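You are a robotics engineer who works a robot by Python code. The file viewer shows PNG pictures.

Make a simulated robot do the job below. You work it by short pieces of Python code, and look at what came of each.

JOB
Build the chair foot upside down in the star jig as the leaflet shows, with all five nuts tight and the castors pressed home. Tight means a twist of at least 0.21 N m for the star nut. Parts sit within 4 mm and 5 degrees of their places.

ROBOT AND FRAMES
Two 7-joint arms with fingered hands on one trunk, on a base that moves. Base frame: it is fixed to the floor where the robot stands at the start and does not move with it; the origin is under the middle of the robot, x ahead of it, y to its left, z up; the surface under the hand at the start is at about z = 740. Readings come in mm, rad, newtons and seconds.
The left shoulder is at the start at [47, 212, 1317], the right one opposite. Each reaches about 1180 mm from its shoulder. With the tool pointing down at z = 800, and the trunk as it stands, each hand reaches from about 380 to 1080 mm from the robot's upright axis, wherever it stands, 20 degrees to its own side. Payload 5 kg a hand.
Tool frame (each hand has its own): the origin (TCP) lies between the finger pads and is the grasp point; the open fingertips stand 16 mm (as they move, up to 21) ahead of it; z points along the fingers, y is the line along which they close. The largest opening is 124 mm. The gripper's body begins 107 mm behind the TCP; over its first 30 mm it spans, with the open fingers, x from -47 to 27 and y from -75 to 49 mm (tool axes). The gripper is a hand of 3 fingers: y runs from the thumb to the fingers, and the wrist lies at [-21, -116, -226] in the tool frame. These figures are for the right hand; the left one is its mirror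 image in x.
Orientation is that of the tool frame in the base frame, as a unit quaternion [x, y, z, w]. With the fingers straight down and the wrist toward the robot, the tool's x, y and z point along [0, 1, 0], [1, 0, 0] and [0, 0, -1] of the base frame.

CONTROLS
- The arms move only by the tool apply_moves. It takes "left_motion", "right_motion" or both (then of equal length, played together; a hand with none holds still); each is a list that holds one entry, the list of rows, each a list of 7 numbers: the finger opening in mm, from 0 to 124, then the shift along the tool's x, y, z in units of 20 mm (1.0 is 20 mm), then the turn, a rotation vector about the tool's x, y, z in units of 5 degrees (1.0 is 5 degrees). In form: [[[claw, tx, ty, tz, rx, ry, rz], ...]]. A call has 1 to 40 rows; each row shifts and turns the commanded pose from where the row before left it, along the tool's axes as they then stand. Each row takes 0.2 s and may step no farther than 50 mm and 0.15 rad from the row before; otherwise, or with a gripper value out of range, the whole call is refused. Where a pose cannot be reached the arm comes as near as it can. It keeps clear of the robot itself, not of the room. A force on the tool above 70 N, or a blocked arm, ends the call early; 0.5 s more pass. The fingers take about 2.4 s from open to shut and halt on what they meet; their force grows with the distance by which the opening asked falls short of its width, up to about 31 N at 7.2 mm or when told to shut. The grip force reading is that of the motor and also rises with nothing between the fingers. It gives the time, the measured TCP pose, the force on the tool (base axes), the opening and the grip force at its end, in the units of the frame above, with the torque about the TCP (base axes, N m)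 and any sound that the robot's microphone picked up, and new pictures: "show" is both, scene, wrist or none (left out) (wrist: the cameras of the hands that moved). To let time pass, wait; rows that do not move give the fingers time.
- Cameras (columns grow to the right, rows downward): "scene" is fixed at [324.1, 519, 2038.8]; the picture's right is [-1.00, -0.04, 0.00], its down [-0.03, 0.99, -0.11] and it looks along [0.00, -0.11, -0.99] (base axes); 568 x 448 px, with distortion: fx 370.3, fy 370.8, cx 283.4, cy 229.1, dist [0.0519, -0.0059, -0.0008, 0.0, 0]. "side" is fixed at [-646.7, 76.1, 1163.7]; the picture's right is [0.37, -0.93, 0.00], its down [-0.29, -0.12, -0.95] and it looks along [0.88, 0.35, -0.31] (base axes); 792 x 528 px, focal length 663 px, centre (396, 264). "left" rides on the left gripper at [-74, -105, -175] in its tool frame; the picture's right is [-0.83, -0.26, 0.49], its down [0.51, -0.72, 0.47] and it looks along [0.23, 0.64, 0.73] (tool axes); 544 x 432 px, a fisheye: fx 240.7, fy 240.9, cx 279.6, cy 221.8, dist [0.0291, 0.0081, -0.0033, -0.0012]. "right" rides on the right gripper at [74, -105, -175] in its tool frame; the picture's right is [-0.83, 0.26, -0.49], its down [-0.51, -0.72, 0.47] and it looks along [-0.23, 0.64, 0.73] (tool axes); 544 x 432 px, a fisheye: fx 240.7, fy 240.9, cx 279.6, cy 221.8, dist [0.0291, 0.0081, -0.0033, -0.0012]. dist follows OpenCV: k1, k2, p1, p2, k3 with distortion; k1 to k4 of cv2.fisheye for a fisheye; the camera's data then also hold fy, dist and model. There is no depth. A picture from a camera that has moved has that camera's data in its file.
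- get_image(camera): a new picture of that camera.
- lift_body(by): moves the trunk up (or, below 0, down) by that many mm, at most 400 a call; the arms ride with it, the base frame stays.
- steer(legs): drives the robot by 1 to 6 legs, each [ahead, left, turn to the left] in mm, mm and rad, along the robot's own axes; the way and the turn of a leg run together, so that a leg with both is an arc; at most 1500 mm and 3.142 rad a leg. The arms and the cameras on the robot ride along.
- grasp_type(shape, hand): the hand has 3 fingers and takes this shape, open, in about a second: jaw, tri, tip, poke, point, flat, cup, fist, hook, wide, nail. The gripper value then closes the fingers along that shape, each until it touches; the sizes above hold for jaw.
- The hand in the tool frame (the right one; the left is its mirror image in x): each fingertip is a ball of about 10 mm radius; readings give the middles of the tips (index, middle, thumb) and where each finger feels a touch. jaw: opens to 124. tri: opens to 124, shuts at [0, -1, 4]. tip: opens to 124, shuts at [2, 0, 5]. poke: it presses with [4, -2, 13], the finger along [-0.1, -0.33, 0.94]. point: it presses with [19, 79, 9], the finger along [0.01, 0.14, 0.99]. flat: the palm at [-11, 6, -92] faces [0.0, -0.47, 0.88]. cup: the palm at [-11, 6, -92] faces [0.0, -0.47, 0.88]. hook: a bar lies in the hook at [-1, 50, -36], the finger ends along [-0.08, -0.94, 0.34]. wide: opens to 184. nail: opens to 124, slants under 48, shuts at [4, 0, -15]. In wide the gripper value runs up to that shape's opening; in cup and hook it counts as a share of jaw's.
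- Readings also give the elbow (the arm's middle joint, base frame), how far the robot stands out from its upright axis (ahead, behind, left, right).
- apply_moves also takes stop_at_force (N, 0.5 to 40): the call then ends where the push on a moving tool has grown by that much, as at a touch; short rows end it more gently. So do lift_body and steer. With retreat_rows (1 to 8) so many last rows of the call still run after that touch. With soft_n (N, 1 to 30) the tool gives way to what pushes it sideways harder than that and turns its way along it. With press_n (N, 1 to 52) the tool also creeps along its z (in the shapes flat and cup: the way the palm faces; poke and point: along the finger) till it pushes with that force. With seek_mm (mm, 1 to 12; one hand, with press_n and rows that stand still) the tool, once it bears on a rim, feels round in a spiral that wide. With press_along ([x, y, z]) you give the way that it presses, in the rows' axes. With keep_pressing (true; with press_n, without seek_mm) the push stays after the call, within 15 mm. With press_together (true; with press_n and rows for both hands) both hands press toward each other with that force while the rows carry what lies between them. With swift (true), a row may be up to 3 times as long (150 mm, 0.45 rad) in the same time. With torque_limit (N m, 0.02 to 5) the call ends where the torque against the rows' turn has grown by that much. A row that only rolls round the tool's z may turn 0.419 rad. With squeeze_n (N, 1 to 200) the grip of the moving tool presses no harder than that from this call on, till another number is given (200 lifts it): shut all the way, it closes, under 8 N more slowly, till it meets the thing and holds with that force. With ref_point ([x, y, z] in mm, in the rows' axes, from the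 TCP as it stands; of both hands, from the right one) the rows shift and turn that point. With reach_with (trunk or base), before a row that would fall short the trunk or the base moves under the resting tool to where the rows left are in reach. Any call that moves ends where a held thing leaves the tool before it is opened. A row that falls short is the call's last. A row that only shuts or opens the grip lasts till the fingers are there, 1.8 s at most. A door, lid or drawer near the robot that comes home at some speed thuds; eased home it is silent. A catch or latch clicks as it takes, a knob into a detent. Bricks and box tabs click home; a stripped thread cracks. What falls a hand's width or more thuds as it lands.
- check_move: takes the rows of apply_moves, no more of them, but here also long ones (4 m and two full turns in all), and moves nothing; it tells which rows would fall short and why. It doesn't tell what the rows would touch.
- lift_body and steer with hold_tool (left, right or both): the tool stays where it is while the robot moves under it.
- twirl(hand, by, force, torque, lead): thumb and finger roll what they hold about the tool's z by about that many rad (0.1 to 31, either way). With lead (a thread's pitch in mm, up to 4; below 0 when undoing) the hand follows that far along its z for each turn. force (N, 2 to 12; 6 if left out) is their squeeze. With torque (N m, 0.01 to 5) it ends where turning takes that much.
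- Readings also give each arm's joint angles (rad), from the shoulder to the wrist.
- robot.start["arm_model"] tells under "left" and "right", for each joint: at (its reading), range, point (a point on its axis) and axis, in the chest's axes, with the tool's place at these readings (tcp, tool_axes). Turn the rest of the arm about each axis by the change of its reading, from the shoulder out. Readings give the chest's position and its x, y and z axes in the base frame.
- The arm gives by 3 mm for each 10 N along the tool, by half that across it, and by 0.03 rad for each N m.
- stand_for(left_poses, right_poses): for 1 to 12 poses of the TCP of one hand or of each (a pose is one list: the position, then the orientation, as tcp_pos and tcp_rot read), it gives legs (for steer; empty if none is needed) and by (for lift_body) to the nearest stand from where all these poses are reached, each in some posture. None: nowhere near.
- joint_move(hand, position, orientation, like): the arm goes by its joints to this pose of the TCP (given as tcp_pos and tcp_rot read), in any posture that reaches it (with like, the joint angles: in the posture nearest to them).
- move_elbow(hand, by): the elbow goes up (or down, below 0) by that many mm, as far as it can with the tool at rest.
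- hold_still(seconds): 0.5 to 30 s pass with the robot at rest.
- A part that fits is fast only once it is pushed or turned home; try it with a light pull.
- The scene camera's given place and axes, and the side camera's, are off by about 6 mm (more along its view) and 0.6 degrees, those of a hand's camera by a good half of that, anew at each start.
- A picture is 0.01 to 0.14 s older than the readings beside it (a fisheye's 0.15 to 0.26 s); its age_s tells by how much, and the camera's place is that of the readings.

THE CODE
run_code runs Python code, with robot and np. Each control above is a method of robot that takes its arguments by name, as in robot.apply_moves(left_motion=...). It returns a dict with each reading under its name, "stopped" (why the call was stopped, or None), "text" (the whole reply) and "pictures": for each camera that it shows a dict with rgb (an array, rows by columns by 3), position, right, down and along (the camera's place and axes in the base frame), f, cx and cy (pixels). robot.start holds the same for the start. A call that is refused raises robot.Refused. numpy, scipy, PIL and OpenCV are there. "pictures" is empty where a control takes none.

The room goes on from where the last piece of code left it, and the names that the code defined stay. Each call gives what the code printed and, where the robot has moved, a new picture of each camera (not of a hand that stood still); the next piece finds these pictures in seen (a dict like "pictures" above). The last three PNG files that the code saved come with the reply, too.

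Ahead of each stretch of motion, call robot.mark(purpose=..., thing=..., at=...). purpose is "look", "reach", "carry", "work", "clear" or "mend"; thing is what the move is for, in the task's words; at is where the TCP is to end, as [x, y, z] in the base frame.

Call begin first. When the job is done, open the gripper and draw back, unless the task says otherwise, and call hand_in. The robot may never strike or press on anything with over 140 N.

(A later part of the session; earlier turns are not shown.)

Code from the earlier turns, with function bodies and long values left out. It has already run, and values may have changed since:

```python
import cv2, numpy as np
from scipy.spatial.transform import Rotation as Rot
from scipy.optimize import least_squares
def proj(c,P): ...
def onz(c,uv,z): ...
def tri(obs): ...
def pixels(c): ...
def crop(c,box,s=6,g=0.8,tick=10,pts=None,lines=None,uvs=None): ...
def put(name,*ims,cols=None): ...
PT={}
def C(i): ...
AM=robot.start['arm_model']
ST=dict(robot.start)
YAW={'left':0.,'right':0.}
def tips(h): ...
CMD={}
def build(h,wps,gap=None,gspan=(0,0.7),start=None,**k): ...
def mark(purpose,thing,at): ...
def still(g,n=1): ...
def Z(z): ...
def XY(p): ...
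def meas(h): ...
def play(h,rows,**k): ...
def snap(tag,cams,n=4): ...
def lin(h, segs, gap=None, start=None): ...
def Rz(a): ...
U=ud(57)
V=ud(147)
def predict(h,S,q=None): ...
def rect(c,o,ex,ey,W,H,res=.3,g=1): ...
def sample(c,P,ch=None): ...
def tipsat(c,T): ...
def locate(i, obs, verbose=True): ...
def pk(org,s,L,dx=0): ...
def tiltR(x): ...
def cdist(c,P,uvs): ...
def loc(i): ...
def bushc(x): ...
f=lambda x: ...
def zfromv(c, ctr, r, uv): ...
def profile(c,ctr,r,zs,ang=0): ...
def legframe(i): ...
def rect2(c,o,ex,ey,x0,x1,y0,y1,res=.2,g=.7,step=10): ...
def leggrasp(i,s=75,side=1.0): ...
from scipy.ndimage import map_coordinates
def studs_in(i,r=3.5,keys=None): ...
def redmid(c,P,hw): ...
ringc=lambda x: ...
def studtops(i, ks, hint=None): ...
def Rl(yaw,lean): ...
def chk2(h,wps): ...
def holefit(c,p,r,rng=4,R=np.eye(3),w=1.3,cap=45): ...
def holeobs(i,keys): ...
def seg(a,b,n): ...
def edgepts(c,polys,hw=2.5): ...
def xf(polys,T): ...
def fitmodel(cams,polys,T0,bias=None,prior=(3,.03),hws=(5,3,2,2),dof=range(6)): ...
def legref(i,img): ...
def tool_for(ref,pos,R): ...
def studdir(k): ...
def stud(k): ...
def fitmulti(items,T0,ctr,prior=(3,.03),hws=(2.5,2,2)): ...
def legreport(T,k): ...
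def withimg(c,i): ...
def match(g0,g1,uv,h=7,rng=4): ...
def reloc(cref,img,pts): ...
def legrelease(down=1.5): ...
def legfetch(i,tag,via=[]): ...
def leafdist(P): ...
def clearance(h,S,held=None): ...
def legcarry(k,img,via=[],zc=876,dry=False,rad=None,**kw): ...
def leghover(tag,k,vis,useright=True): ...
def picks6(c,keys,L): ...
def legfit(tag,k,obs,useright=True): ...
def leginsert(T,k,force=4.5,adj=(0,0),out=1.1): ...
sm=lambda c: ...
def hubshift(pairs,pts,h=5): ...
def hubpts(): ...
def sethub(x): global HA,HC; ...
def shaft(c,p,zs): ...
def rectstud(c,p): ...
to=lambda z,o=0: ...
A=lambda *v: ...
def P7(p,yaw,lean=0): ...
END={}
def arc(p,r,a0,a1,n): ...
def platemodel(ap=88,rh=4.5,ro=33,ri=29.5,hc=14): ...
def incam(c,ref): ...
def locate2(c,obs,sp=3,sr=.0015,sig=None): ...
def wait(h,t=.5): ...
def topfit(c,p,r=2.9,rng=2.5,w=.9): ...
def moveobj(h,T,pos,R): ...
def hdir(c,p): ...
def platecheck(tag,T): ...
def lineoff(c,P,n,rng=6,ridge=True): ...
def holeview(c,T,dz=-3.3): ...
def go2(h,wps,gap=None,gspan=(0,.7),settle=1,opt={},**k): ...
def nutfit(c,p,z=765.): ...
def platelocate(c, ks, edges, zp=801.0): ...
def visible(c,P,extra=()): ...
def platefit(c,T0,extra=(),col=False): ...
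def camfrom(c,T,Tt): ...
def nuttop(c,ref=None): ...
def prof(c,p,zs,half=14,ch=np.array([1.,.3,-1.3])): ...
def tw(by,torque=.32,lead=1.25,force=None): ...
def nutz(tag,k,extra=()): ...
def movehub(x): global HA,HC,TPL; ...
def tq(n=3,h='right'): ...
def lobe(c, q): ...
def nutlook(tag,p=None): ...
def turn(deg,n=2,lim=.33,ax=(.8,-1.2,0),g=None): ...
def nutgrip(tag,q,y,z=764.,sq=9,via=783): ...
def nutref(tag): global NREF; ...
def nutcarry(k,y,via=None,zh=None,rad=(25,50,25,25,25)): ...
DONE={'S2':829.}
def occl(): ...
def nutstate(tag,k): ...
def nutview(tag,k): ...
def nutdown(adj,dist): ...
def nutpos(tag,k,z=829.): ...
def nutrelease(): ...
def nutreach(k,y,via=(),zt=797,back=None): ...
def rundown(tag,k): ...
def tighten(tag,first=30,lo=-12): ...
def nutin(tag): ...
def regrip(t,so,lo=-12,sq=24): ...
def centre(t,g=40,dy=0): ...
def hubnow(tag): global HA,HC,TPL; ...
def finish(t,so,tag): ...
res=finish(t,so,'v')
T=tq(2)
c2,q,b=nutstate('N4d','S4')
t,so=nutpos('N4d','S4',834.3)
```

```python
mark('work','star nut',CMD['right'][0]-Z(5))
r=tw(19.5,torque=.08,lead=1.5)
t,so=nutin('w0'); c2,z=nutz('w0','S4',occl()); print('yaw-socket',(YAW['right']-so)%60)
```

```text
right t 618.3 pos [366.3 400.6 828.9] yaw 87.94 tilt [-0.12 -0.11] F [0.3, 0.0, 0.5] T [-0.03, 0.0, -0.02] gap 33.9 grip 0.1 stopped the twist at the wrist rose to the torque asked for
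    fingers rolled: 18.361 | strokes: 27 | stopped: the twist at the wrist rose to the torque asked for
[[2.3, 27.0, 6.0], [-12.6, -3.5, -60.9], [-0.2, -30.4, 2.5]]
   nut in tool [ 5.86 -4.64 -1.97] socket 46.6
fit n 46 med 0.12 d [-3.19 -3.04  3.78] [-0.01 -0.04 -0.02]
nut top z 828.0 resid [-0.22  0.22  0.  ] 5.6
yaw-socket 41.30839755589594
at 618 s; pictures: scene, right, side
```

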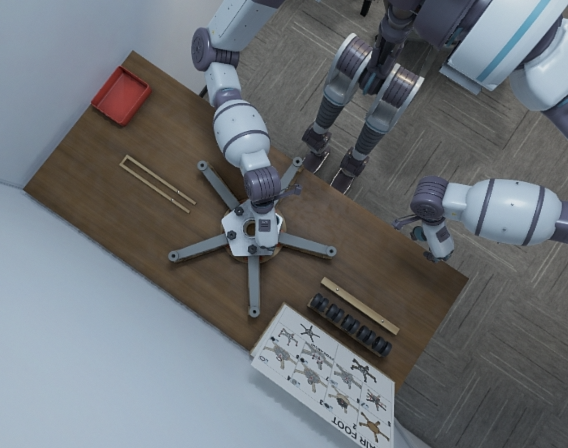

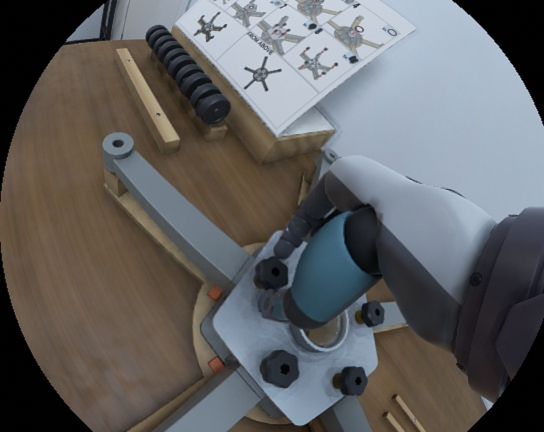

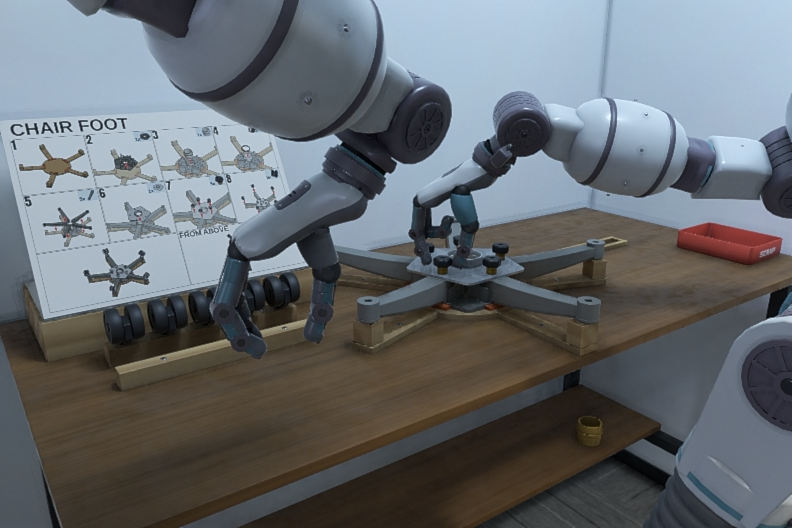

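```python
res=finish(t,so,'w')
```

```text
turn back by 0 shift [-4.67 -3.27 -1.22]
right t 619.0 pos [363.  398.3 828.4] yaw 87.94 tilt [ 0.46 -0.01] F [0.4, 0.3, 0.6] T [-0.02, 0.0, -0.04] gap 36.7 grip 0.2 stopped None
    left_mean force: [-0.11, 0.12, -0.15] | right_mean force: [-0.16, -0.26, 0.2] | right joints allow a turn about the tool's z of: [2.094, -3.84]
    cmd [361.84 398.04 828.76] 87.94 innov [0.81 0.12 0.25] [ 0.05 -0.43  0.  ]
[[1.1, 29.5, 5.6], [-12.1, -5.2, -57.2], [-0.2, -30.4, 2.5]]
   nut in tool [ 2.7  -1.59 -2.79] socket 46.9
not centred
at 619 s; pictures: scene, right, side
```

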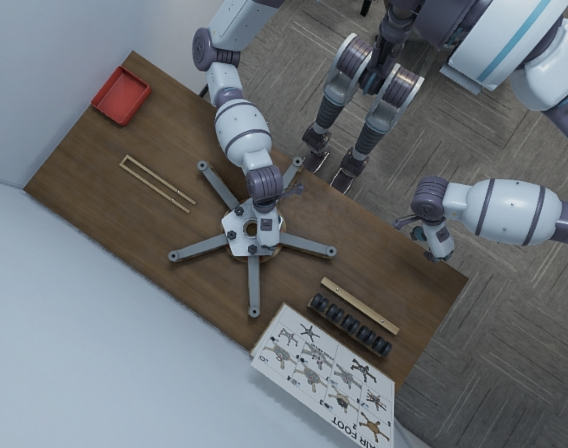

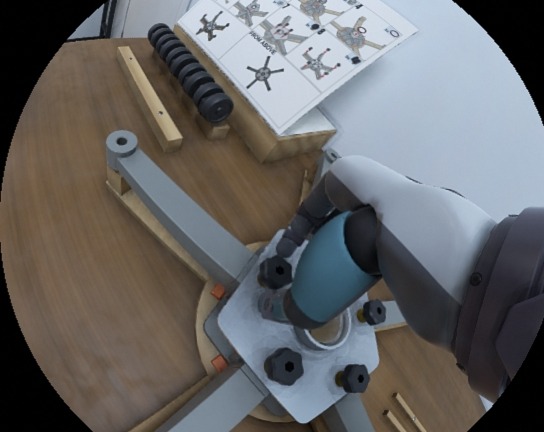

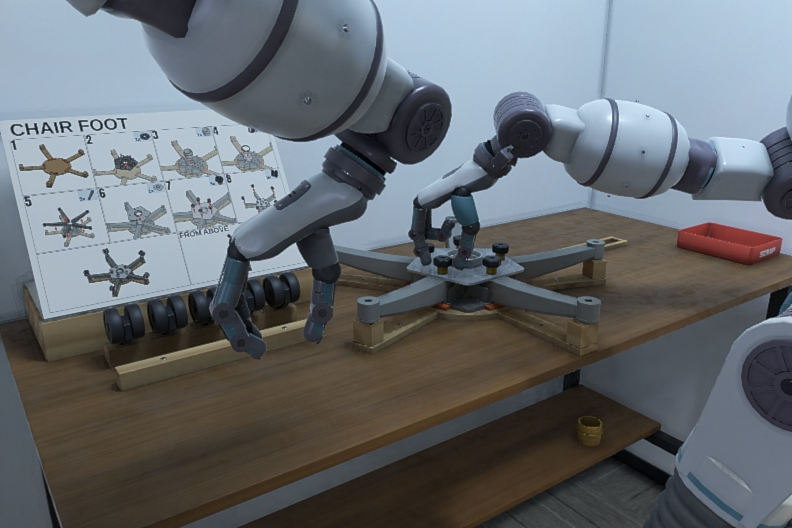

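```python
p,R=CMD['right']
play('right',lin('right',[(p+R@[1.1,-.2,0],R,1)],gap=36)+still(0,2),squeeze_n=25); t,so=nutin('w2')
if abs(t[0]-1.3)<1.6:
    r=turn(34,7,lim=.3,ax=(t[0],t[1],0)); T=tq(2); t,so=nutin('w3')
```

```text
right t 620.7 pos [362.  399.1 827. ] yaw 88.05 tilt [ 0.46 -0.01] F [-0.6, 1.5, 0.7] T [-0.01, 0.04, 0.08] gap 22.0 grip 25.2 stopped None
    left_mean force: [0.09, 0.06, -0.21] | right_mean force: [-0.12, 0.94, -0.07] | right_touch: [[-0.1, 13.1, 4.4], -, [2.1, -16.6, 2.9]] | right joints allow a turn about the tool's z of: [2.094, -3.84]
    cmd [361.11 398.13 828.52] 88.05 innov [ 1.05  0.7  -0.67] [ 0.02 -0.21  0.06]
   nut in tool [ 1.96 -2.12 -3.31] socket 45.1
right t 623.2 pos [362.1 396.8 828.4] yaw 54.25 tilt [0.14 0.07] F [-0.2, 3.4, 0.0] T [0.04, 0.02, 0.29] gap 21.9 grip 24.6 stopped None
    right_touch: [[-0.4, 13.6, 5.0], -, [1.2, -17.0, 2.2]] | right joints allow a turn about the tool's z of: [1.396, -4.538]
    cmd [361.91 396.54 828.59] 54.25 innov [-0.01 -0.51  0.38] [0.19 0.11 0.28]
   Tz [0.29 0.31 0.3 ] mean 0.300 F [0.11, 2.16, 0.03] tips [[2.8, 19.9, 5.2], [-11.4, -3.4, -70.8], [-0.9, -22.8, 3.0]] touch [[0.9, 13.9, 5.3], None, [2.7, -16.2, 2.5]] grip 24.4
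   nut in tool [ 1.67 -1.67 -3.  ] socket 15.3
at 624 s; pictures: scene, right, side
```

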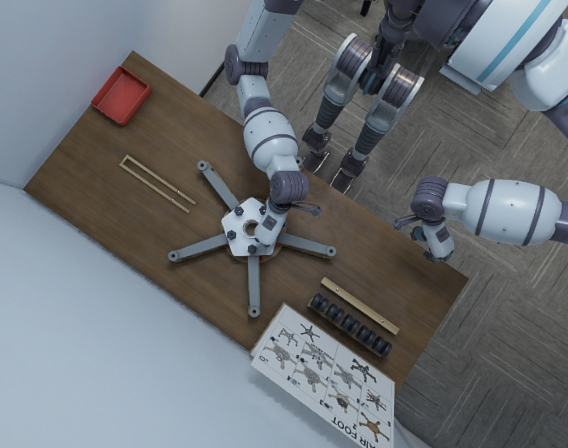

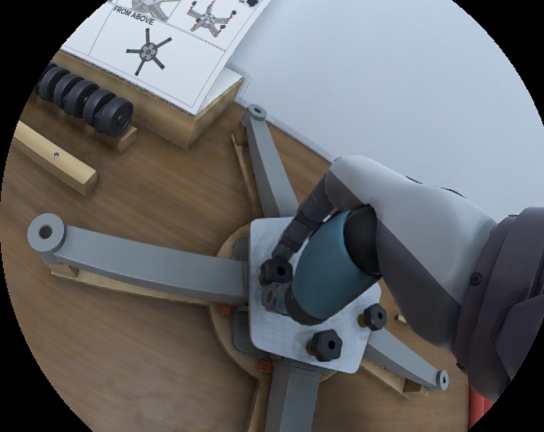

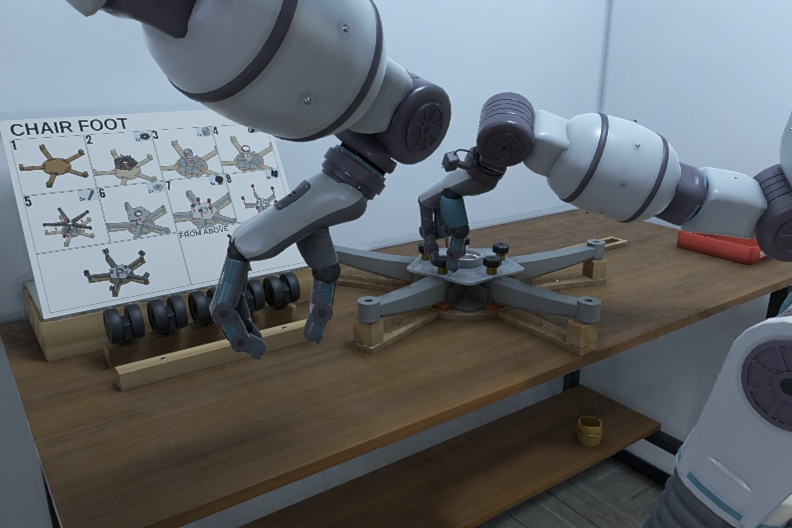

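```python
DONE['S4']=829.
snap('K',['left','scene','side'],n=8)
put('k1.png',crop(C('sidepre'),(90,255,335,395),7,g=.5))
put('k2.png',crop(C('rightw3'),(20,50,160,200),6,g=.5),crop(C('rightN0eh'),(240,45,320,170),7,g=.5))
put('k3.png',crop(C('leftK'),(385,60,544,200),6,g=.5),crop(C('sceneK'),(295,270,410,375),8,g=.5))
```

```text
at 624 s; pictures: k1.png, k2.png, k3.png
```

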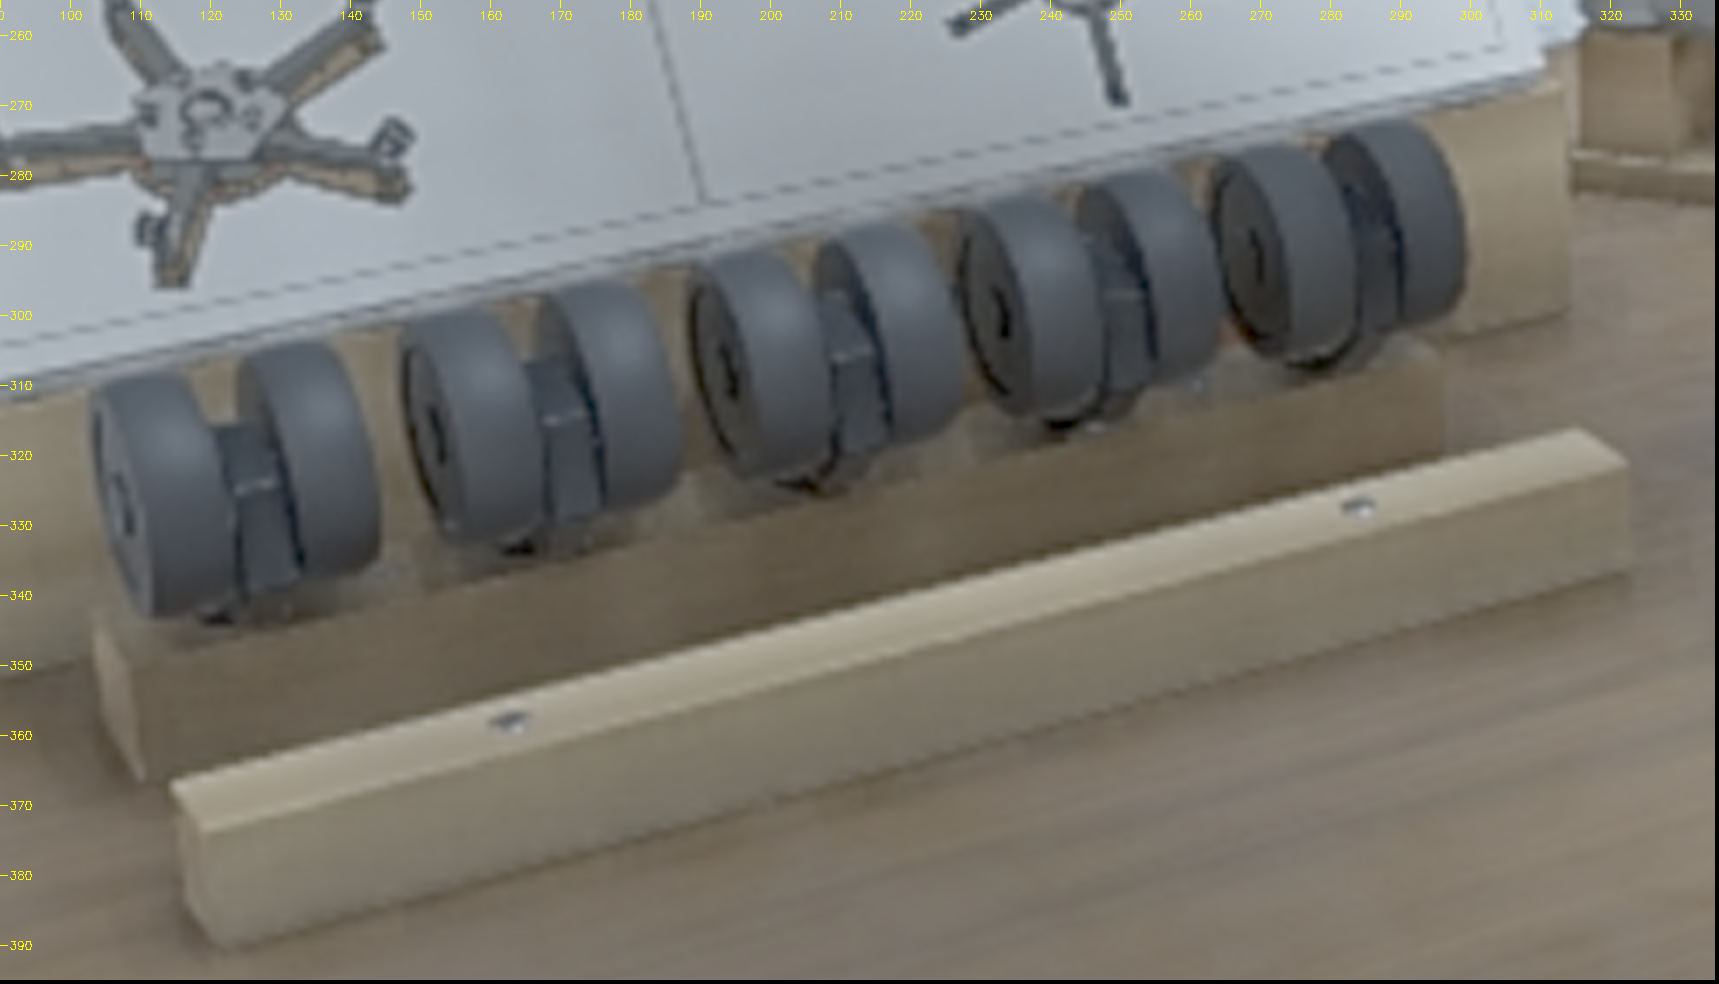

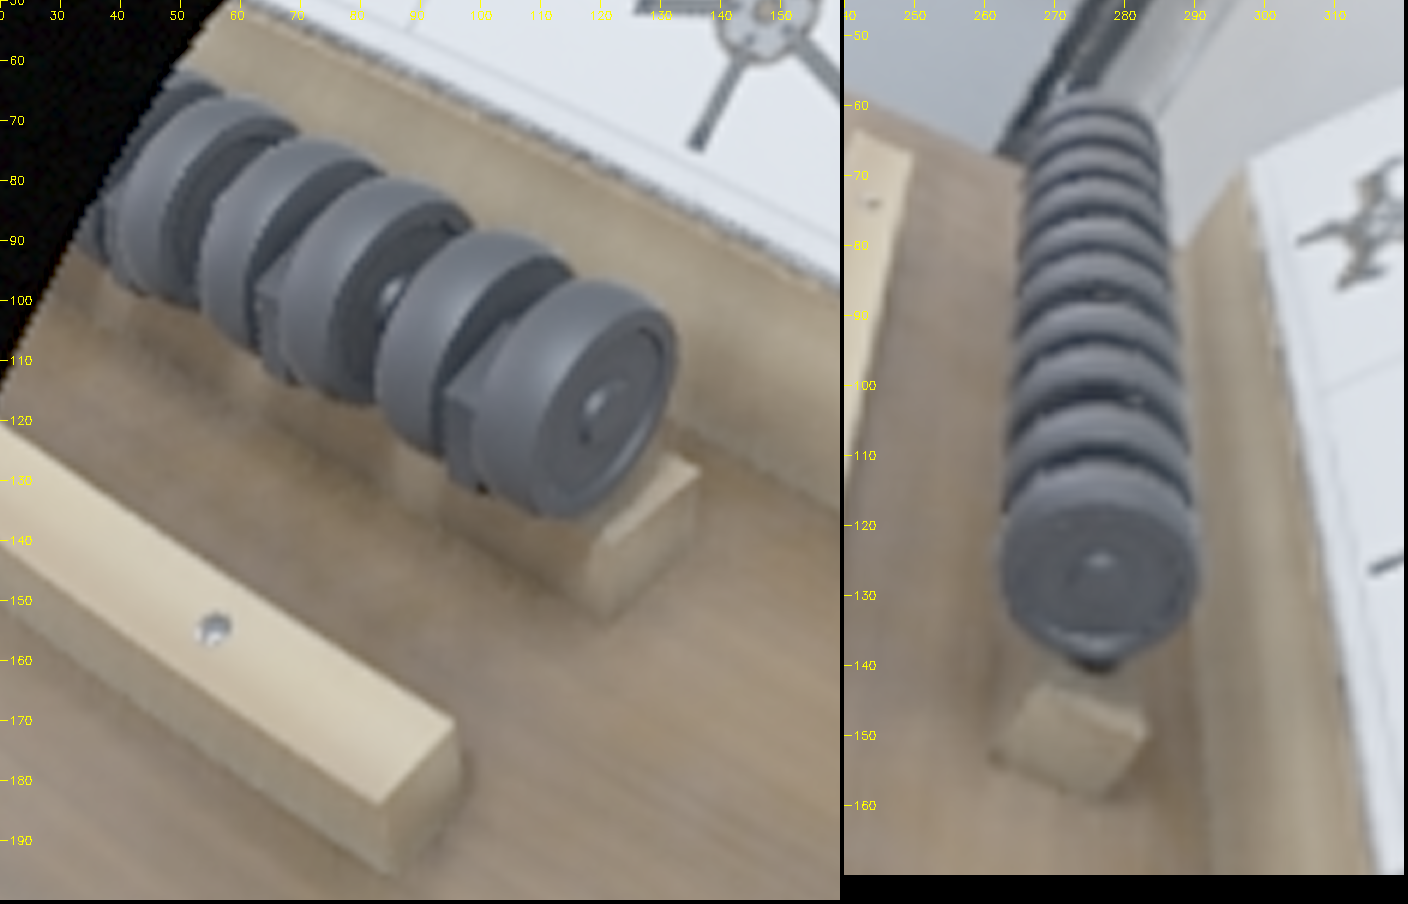

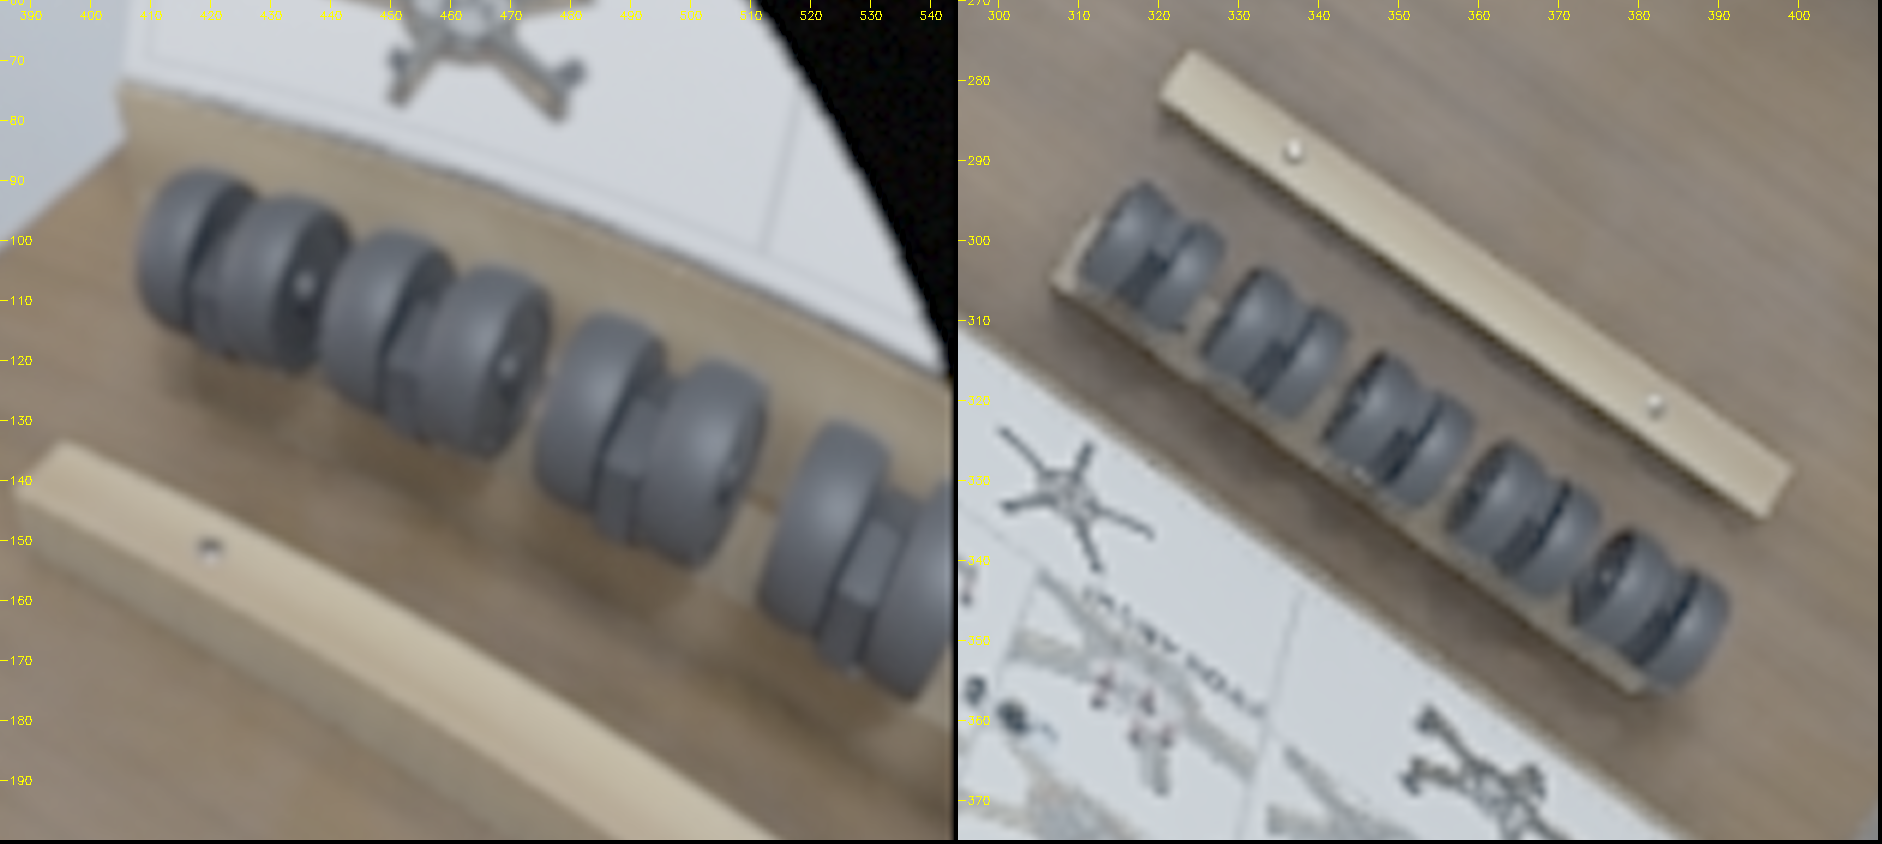

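```python
UVZ=np.array([U,V,[0,0,1.]]).T
uvz=lambda p: UVZ.T@p
P,res=tri([(C('rightw3'),(119.6,117.2)),(C('rightN0eh'),(276.4,126.0))]); print('cap1',uvz(P),res)
for nm,o in dict(rackTFR=[('rightw3',(120.5,140.5)),('rightN0eh',(268,142.5))],rackTBR=[('rightw3',(136.3,128.5)),('rightN0eh',(282.7,147.5))],rackBFR=[('rightw3',(120.5,153.5)),('rightN0eh',(261,153.2))]).items():
    P,res=tri([(C(i),uv) for i,uv in o]); print(nm,uvz(P),res)
def wheelrings(T,r=25,offs=(-24,-7,7,24)):
    a=np.linspace(0,2*np.pi,49); return [np.stack([r*np.cos(a),0*a+o,r*np.sin(a)],-1)@T[1].T+T[0] for o in offs]
def cT(u,v,z,yaw=57): return (UVZ@[u,v,z],Rz(yaw))
Ts=[cT(621,176+60*i,796) for i in range(5)]
Ls=sum([wheelrings(T) for T in Ts],[])
put('k1.png',crop(C('sidepre'),(90,255,335,395),7,g=.5,lines=Ls))
put('k2.png',crop(C('rightw3'),(20,50,160,200),6,g=.5,lines=Ls[:8]),crop(C('rightN0eh'),(240,45,320,170),7,g=.5,lines=Ls[:4]))
put('k3.png',crop(C('leftK'),(385,60,544,200),6,g=.5,lines=Ls),crop(C('sceneK'),(295,270,410,375),8,g=.5,lines=Ls))
```

```text
cap1 [621.79 147.37 802.49] [array([-0.,  0.]), array([ 0., -0.])]
rackTFR [624.64 145.91 764.31] [array([ 0.2, -1.1]), array([-0.8,  0.4])]
rackTBR [650.   139.16 771.46] [array([ 0.2, -1. ]), array([-0.7,  0.3])]
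rackBFR [625.69 146.39 736.76] [array([ 0.1, -0.3]), array([-0.2,  0.1])]
at 624 s; pictures: k1.png, k2.png, k3.png
```

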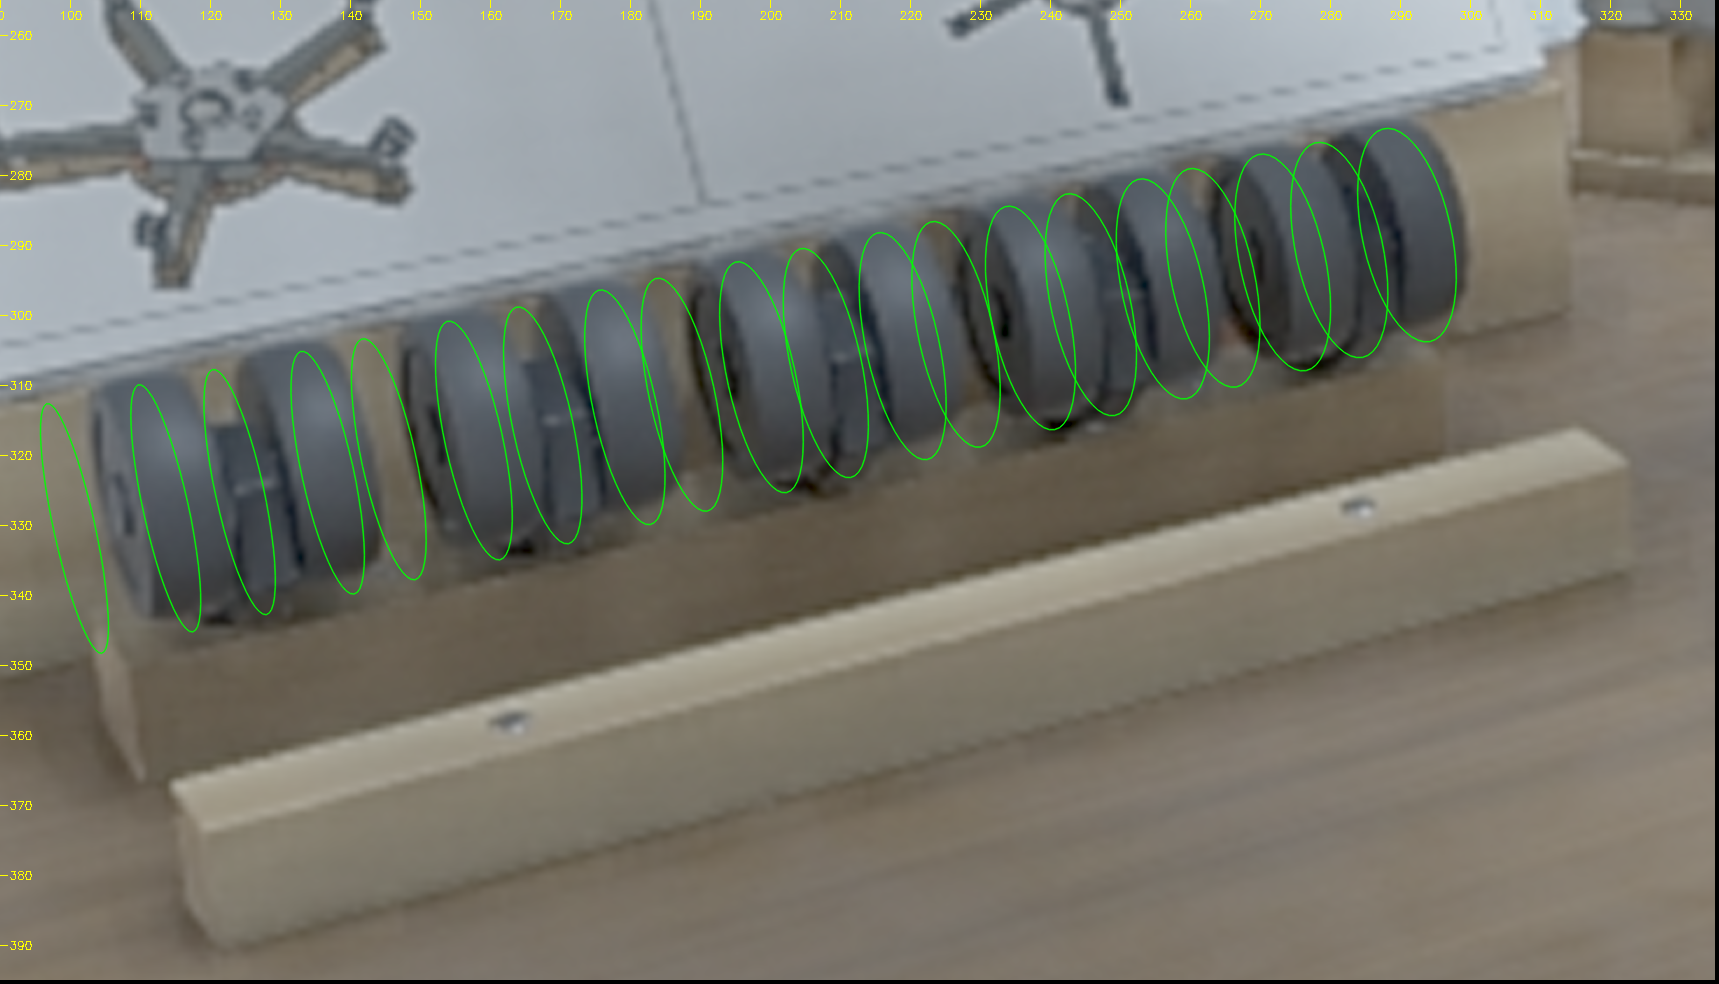

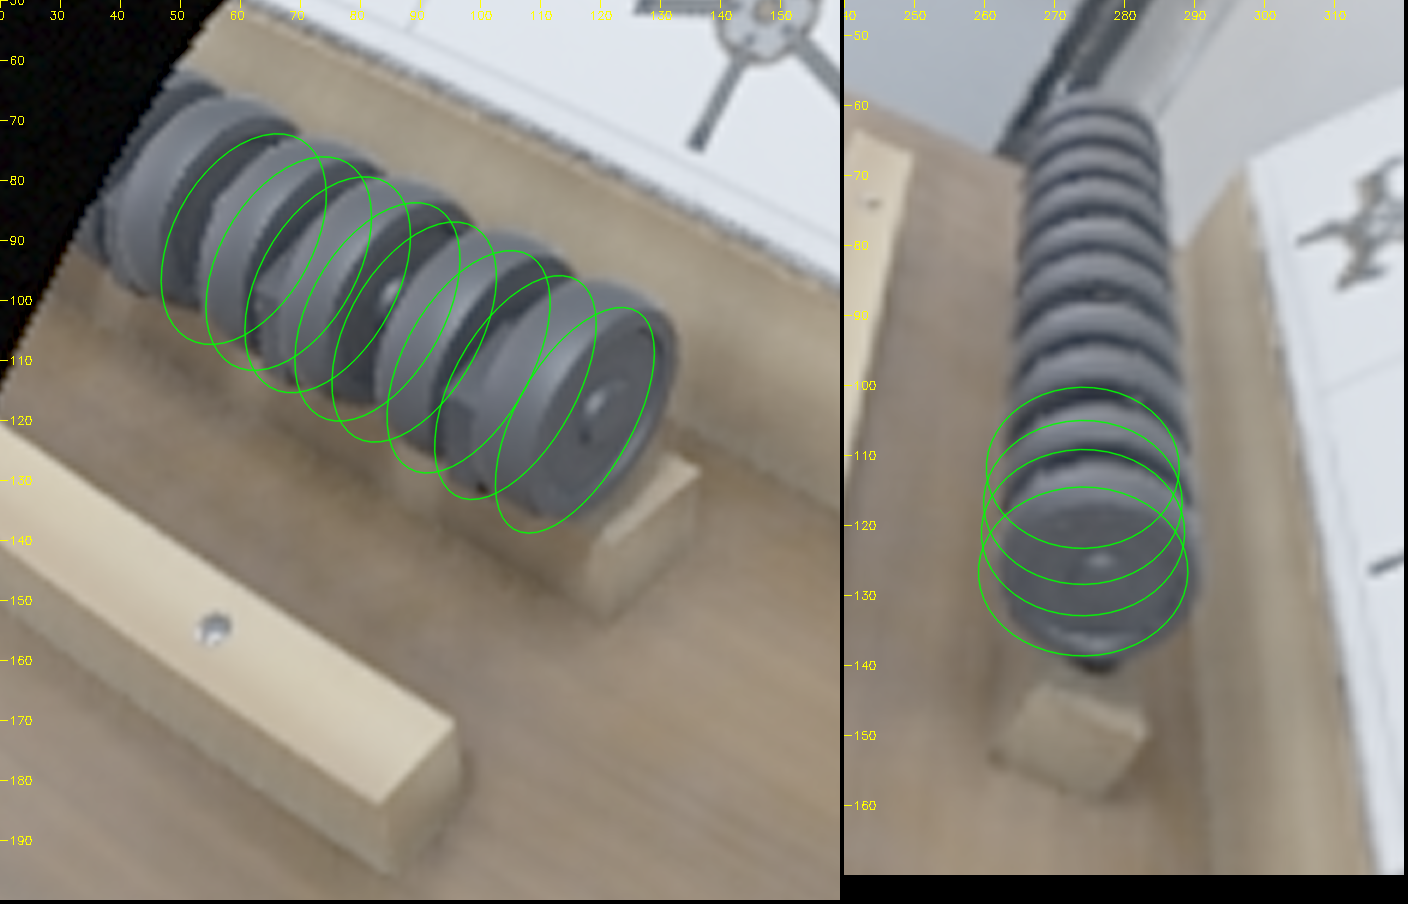

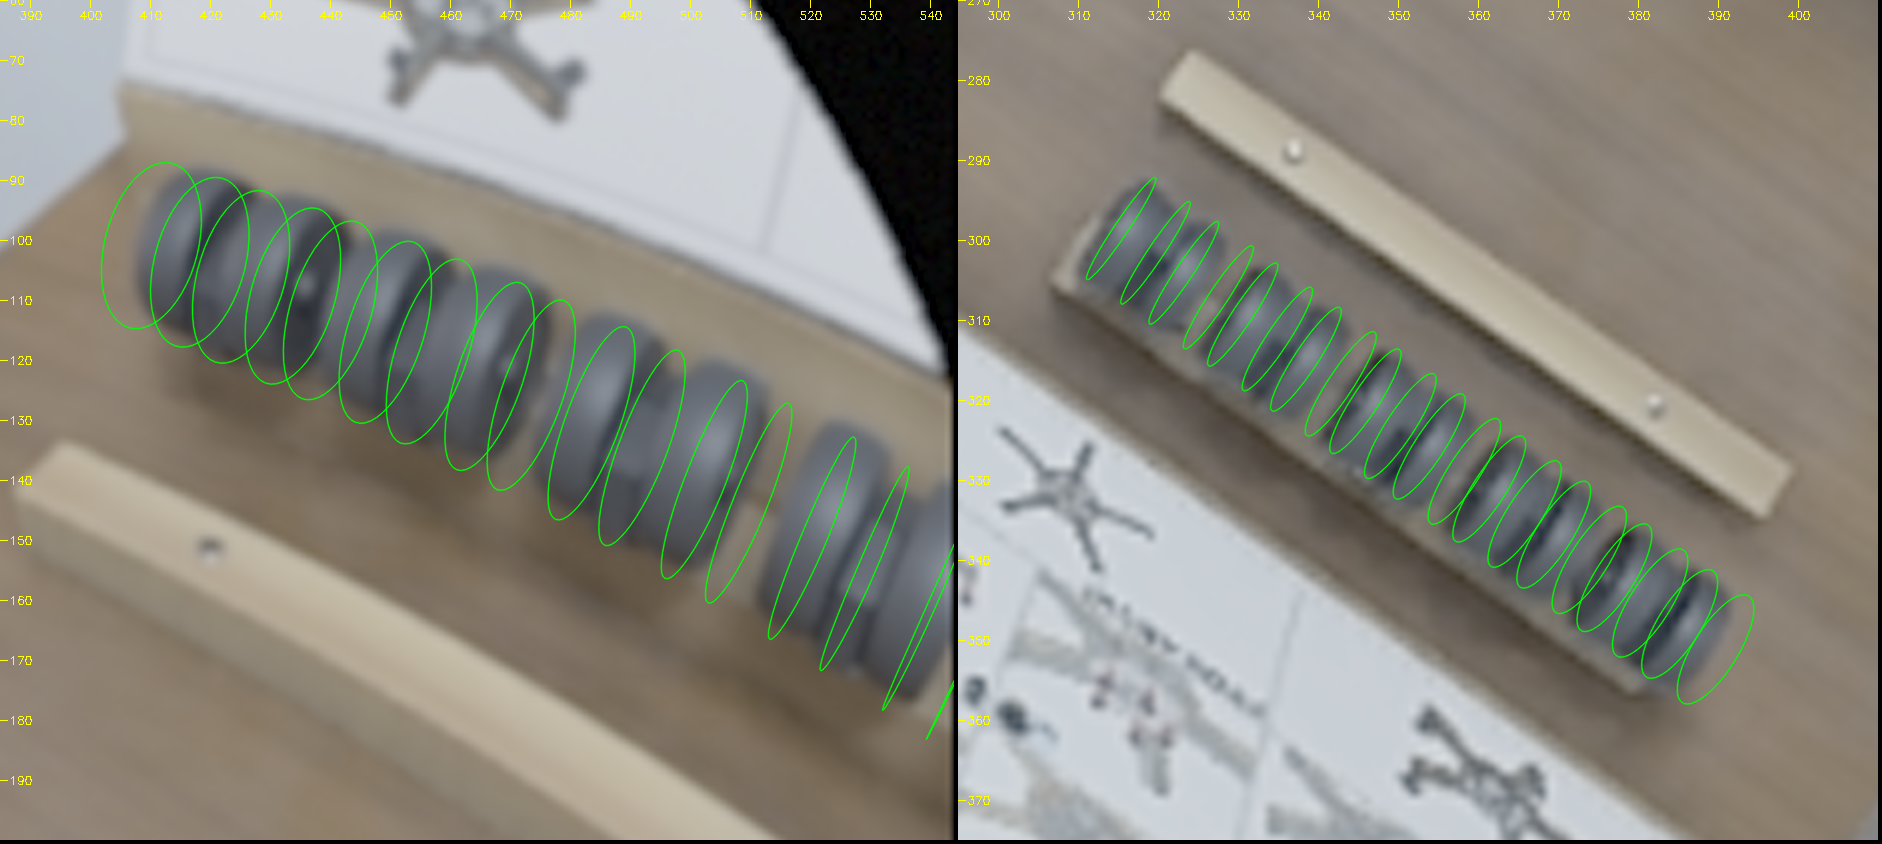

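```python
print('rack FR bottom',uvz(onz(C('rightw3'),(120.5,153.5),741.5)),'BR bottom',uvz(onz(C('rightw3'),(135.5,141),741.5)),'FL bottom',uvz(onz(C('sidepre'),(110.5,366.5),740)))
for nm,o in dict(TFR=[('rightw3',(120.5,140.5)),('sidepre',(296.5,305))],TBR=[('rightw3',(136.3,128.5)),('sceneK',(306.6,305))]).items():
    P,res=tri([(C(i),uv) for i,uv in o]); print(nm,uvz(P),res)
print('scene BL',uvz(onz(C('sceneK'),(379.5,356.5),767)),'side TFL',uvz(onz(C('sidepre'),(108.5,350),767)))
WP=dict(r=25.,wi=7.,wo=25.,e=2.5)
def wheelpts(sg,wp=None):
    wp=wp or WP; a=np.linspace(0,2*np.pi,72,endpoint=False); out=[]
    for yc,s in ((wp['wo']-wp['e'],1),(wp['wi']+wp['e'],-1)):
        for b in (0,30,60,90):
            rr=wp['r']-wp['e']+wp['e']*np.cos(np.radians(b)); y=yc+s*wp['e']*np.sin(np.radians(b))
            out.append(np.stack([rr*np.cos(a),0*a+sg*y,rr*np.sin(a)],-1))
    return np.concatenate(out)
def hulls(c,T,wp=None):
    out=[]
    for sg in (1,-1):
        P=wheelpts(sg,wp); uv=proj(c,P@T[1].T+T[0]).astype(np.float32); i=cv2.convexHull(uv,returnPoints=False).ravel(); out.append((sg,i,uv[i]))
    return out
def silh(c,T,others=(),wp=None,hw=2.5,mask=None,step=1.5,thr=6,inner=False):
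    # outline samples: (wheel, index a, index b, fraction), normals, found edge points
    H_=hulls(c,T,wp); oth=[h[2] for t in others for h in hulls(c,t,wp)]; g=cv2.GaussianBlur(pixels(c),(0,0),.5); S_=[]
    for j,(sg,idx,poly) in enumerate(H_):
        ctr=poly.mean(0); acc=0
        for a in range(len(idx)):
            b=(a+1)%len(idx); d=poly[b]-poly[a]; L=np.linalg.norm(d)
            if L<1e-6: continue
            n=np.array([d[1],-d[0]])/L; n*=np.sign(n@(poly[a]-ctr))
            while acc<L:
                f=acc/L; q=poly[a]+f*d; acc+=step
                if any(cv2.pointPolygonTest(o,(float(q[0]),float(q[1])),True)>-2 for o in oth+[H_[1-j][2]]): continue
                if not(4<q[0]<g.shape[1]-5 and 4<q[1]<g.shape[0]-5): continue
                if mask is not None and not mask(q): continue
                S_.append((sg,idx[a],idx[b],f,q,n))
            acc-=L
    if not S_: return []
    q=np.array([s[4] for s in S_]); n=np.array([s[5] for s in S_]); o=np.arange(-hw-.5,hw+.51,.125); X=q[:,None]+o[None,:,None]*n[:,None]
    v=np.stack([map_coordinates(g[...,k],[X[...,1],X[...,0]],order=3,mode='nearest') for k in range(3)],-1)
    s=v@np.array([1.,.6,-.4]); d=s[:,8:]-s[:,:-8]; oo=o[4:-4]; j=d.argmax(1); ok=(j>0)&(j<len(oo)-1)&(d.max(1)>thr)
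    return [(s_[0],s_[1],s_[2],s_[3],s_[4]+oo[jj]*s_[5],s_[5]) for s_,jj,k in zip(S_,j,ok) if k]
def silres(c,T,E,wp=None):
    if not E: return np.zeros(0)
    W_={sg:wheelpts(sg,wp) for sg in (1,-1)}; P=np.array([W_[e[0]][e[1]]*(1-e[3])+W_[e[0]][e[2]]*e[3] for e in E])
    return ((proj(c,P@T[1].T+T[0])-np.array([e[4] for e in E]))*np.array([e[5] for e in E])).sum(1)
def mvT(T,x): return (T[0]+x[:3],T[1]@Rot.from_rotvec([x[3],0,x[4]]).as_matrix())
Ts=[cT(623,173+58*i,798) for i in range(5)]; cams=[C('sidepre'),C('sceneK'),C('leftK'),C('rightw3'),C('rightN4c')]
cams[2:]=[dict(c,position=c['position']-Z(2)) for c in cams[2:]]
fe=lambda q: np.hypot(q[0]-279,q[1]-222)<272
x=np.r_[np.zeros(25),25,7,25]; T0s=list(Ts)
for hw in (3,2,1.5):
    wp=dict(r=x[25],wi=x[26],wo=x[27],e=2.5); Ts=[mvT(T0s[i],x[5*i:5*i+5]) for i in range(5)]
    E=[[silh(c,Ts[i],[Ts[j] for j in range(5) if j!=i],wp,hw,fe if c['cam'] in('left','right') else None) for i in range(5)] for c in cams]
    def f(x):
        wp=dict(r=x[25],wi=x[26],wo=x[27],e=2.5)
        return np.concatenate([silres(c,mvT(T0s[i],x[5*i:5*i+5]),E[k][i],wp)/(.25 if k<2 else .5) for k,c in enumerate(cams) for i in range(5)]+[x[:25]/np.tile([3,3,3,.05,.05],5)])
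    s=least_squares(f,x,loss='cauchy',x_scale=np.r_[np.tile([1,1,1,.03,.03],5),1,1,1]); x=s.x
print(x[25:],np.median(np.abs(s.fun))); WP.update(r=x[25],wi=x[26],wo=x[27]); CT=[mvT(T0s[i],x[5*i:5*i+5]) for i in range(5)]
for i in range(5): print(uvz(CT[i][0]),'roll,yaw',np.degrees(x[5*i+3:5*i+5]))
def drawh(c,box,s,Tl,g=.5,**k):
    im=crop(c,box,s,g=g,**k)
    for T in Tl:
        for h in hulls(c,T): cv2.polylines(im,[np.round((h[2]-box[:2])*s*8).astype(np.int32)],True,(255,80,0),1,cv2.LINE_AA,3)
    return im
put('k1.png',drawh(cams[0],(90,255,335,395),7,CT))
put('k3.png',drawh(cams[2],(385,60,544,200),5,CT),drawh(cams[1],(295,270,410,375),7,CT),drawh(cams[3],(60,70,160,170),6,CT[:2]))
```

```text
rack FR bottom [621.61 143.29 741.5 ] BR bottom [654.26 141.32 741.5 ] FL bottom [619.95 434.39 740.  ]
TFR [621.2  143.55 765.83] [array([-0. ,  0.2]), array([-0.1, -0.1])]
TBR [656.01 143.61 763.18] [array([-0.1, -0. ]), array([-0.1, -0. ])]
scene BL [654.78 432.43 767.  ] side TFL [615.91 434.48 767.  ]
[23.94  5.01 22.51] 0.8216601992573377
[622.75 167.91 797.44] roll,yaw [-2.3  -1.51]
[621.49 228.55 798.59] roll,yaw [1.3  1.29]
[622.37 287.96 797.37] roll,yaw [-1.3   0.91]
[622.5  348.46 797.1 ] roll,yaw [-1.46  0.02]
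[622.4  408.73 797.07] roll,yaw [-1.33 -0.49]
at 624 s; pictures: k1.png
```

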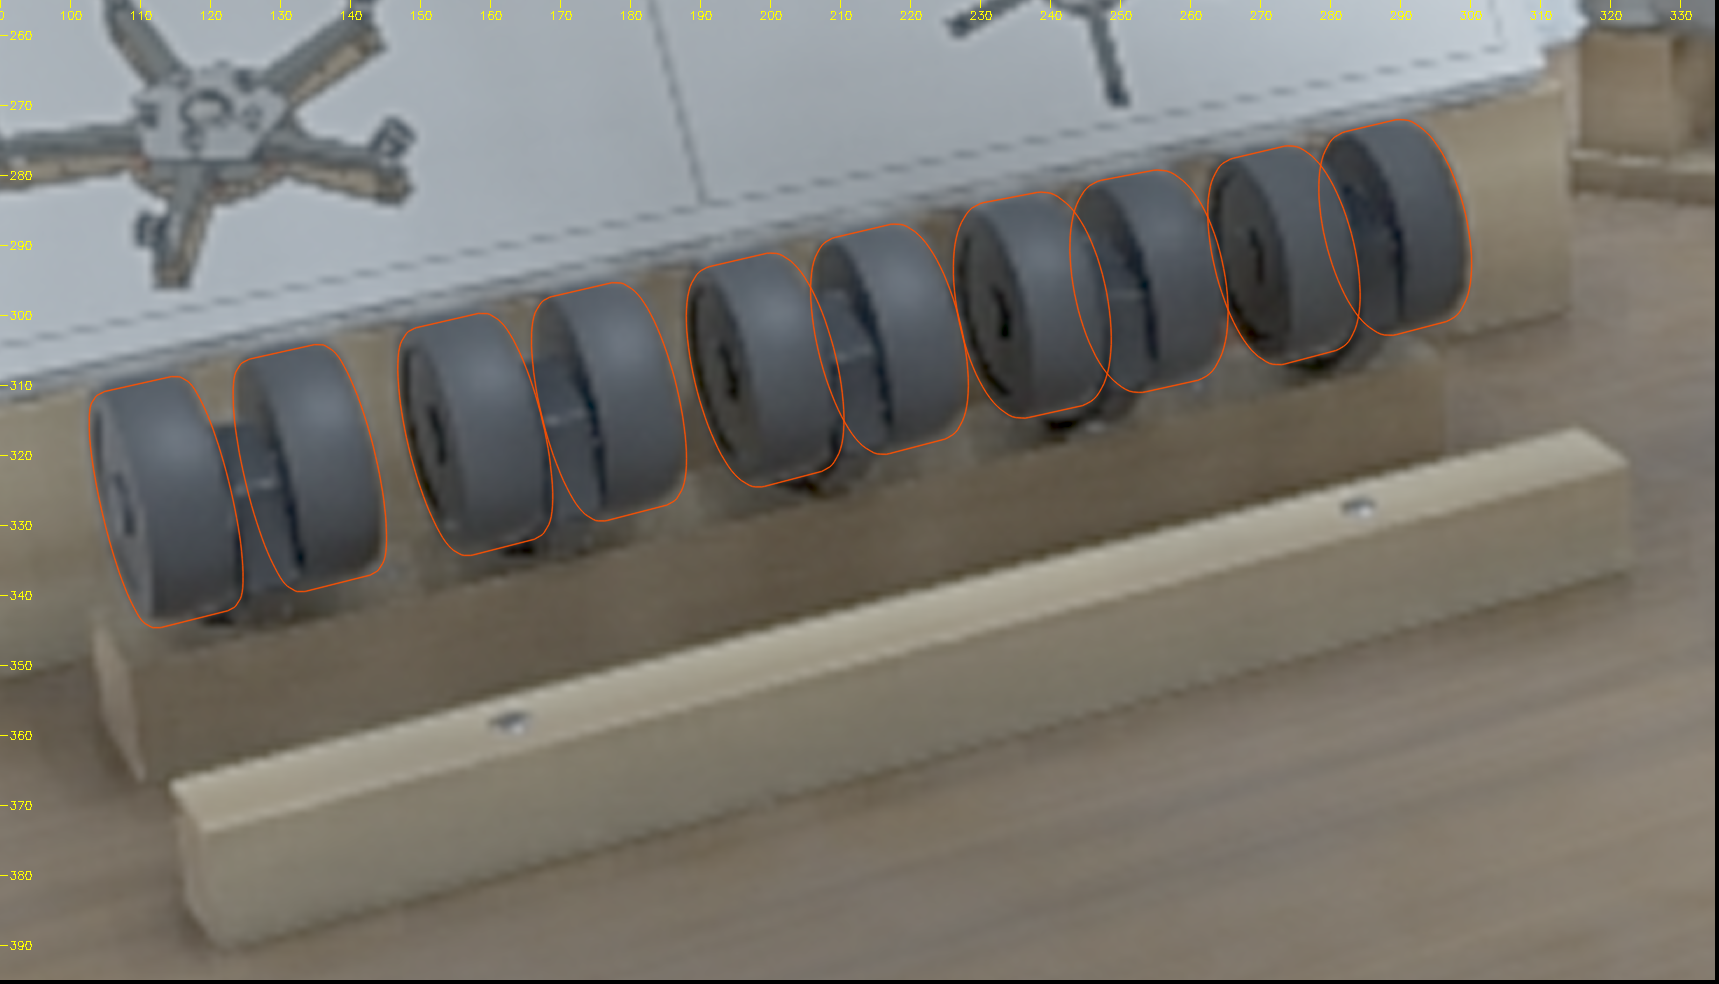

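```python
tp,tR=meas('left'); c=C('sideK')
put('k1.png',crop(c,(195,215,350,370),6,g=.6,lines=[[tp+tR@[-8,y,z] for z in (-100,15)] for y in (50,60,70,80)],pts=tips('left')),
   crop(C('sidepre'),(280,240,330,320),9,g=.6,lines=[[UVZ@[688,75,z] for z in (740,803)],[UVZ@[688+(z-803)*.598,75,z] for z in (803,860)]]))
hubnow('K')
for k in END: print(k,END[k],uvz(END[k]))
print(ST['left_joint angles'],np.array(AM['left']['range']).T)
print(ST['right_joint angles'],ST['right_elbow'])
```

```text
hub shift [-1.46 -1.32 -0.07] 20 0.15053469039014544
change [-2.16 -1.97  0.28]
[428.64 379.69   0.  ] 21.529428459937137
S0 [409.35 648.74 815.4 ] [767.03  10.02 815.4 ]
S1 [680.68 479.53 815.19] [ 772.89 -309.69  815.19]
S2 [604.05 173.29 815.56] [ 474.32 -412.22  815.56]
S3 [285.95 148.21 815.27] [ 280.04 -159.1   815.27]
S4 [164.78 446.44 816.42] [464.16 104.95 816.42]
[1.234, 1.41, -1.97, 2.489, 0.44, -1.717, 2.634] [[-1.15 -0.4  -2.57  0.03 -2.86 -2.01 -3.  ]
 [ 2.97  2.57  2.57  2.51  2.86  2.01  3.  ]]
[0.403, 0.333, -0.829, 2.018, -0.096, -1.538, 0.915] [458.6, -111.7, 935.0]
at 624 s; pictures: k1.png
```

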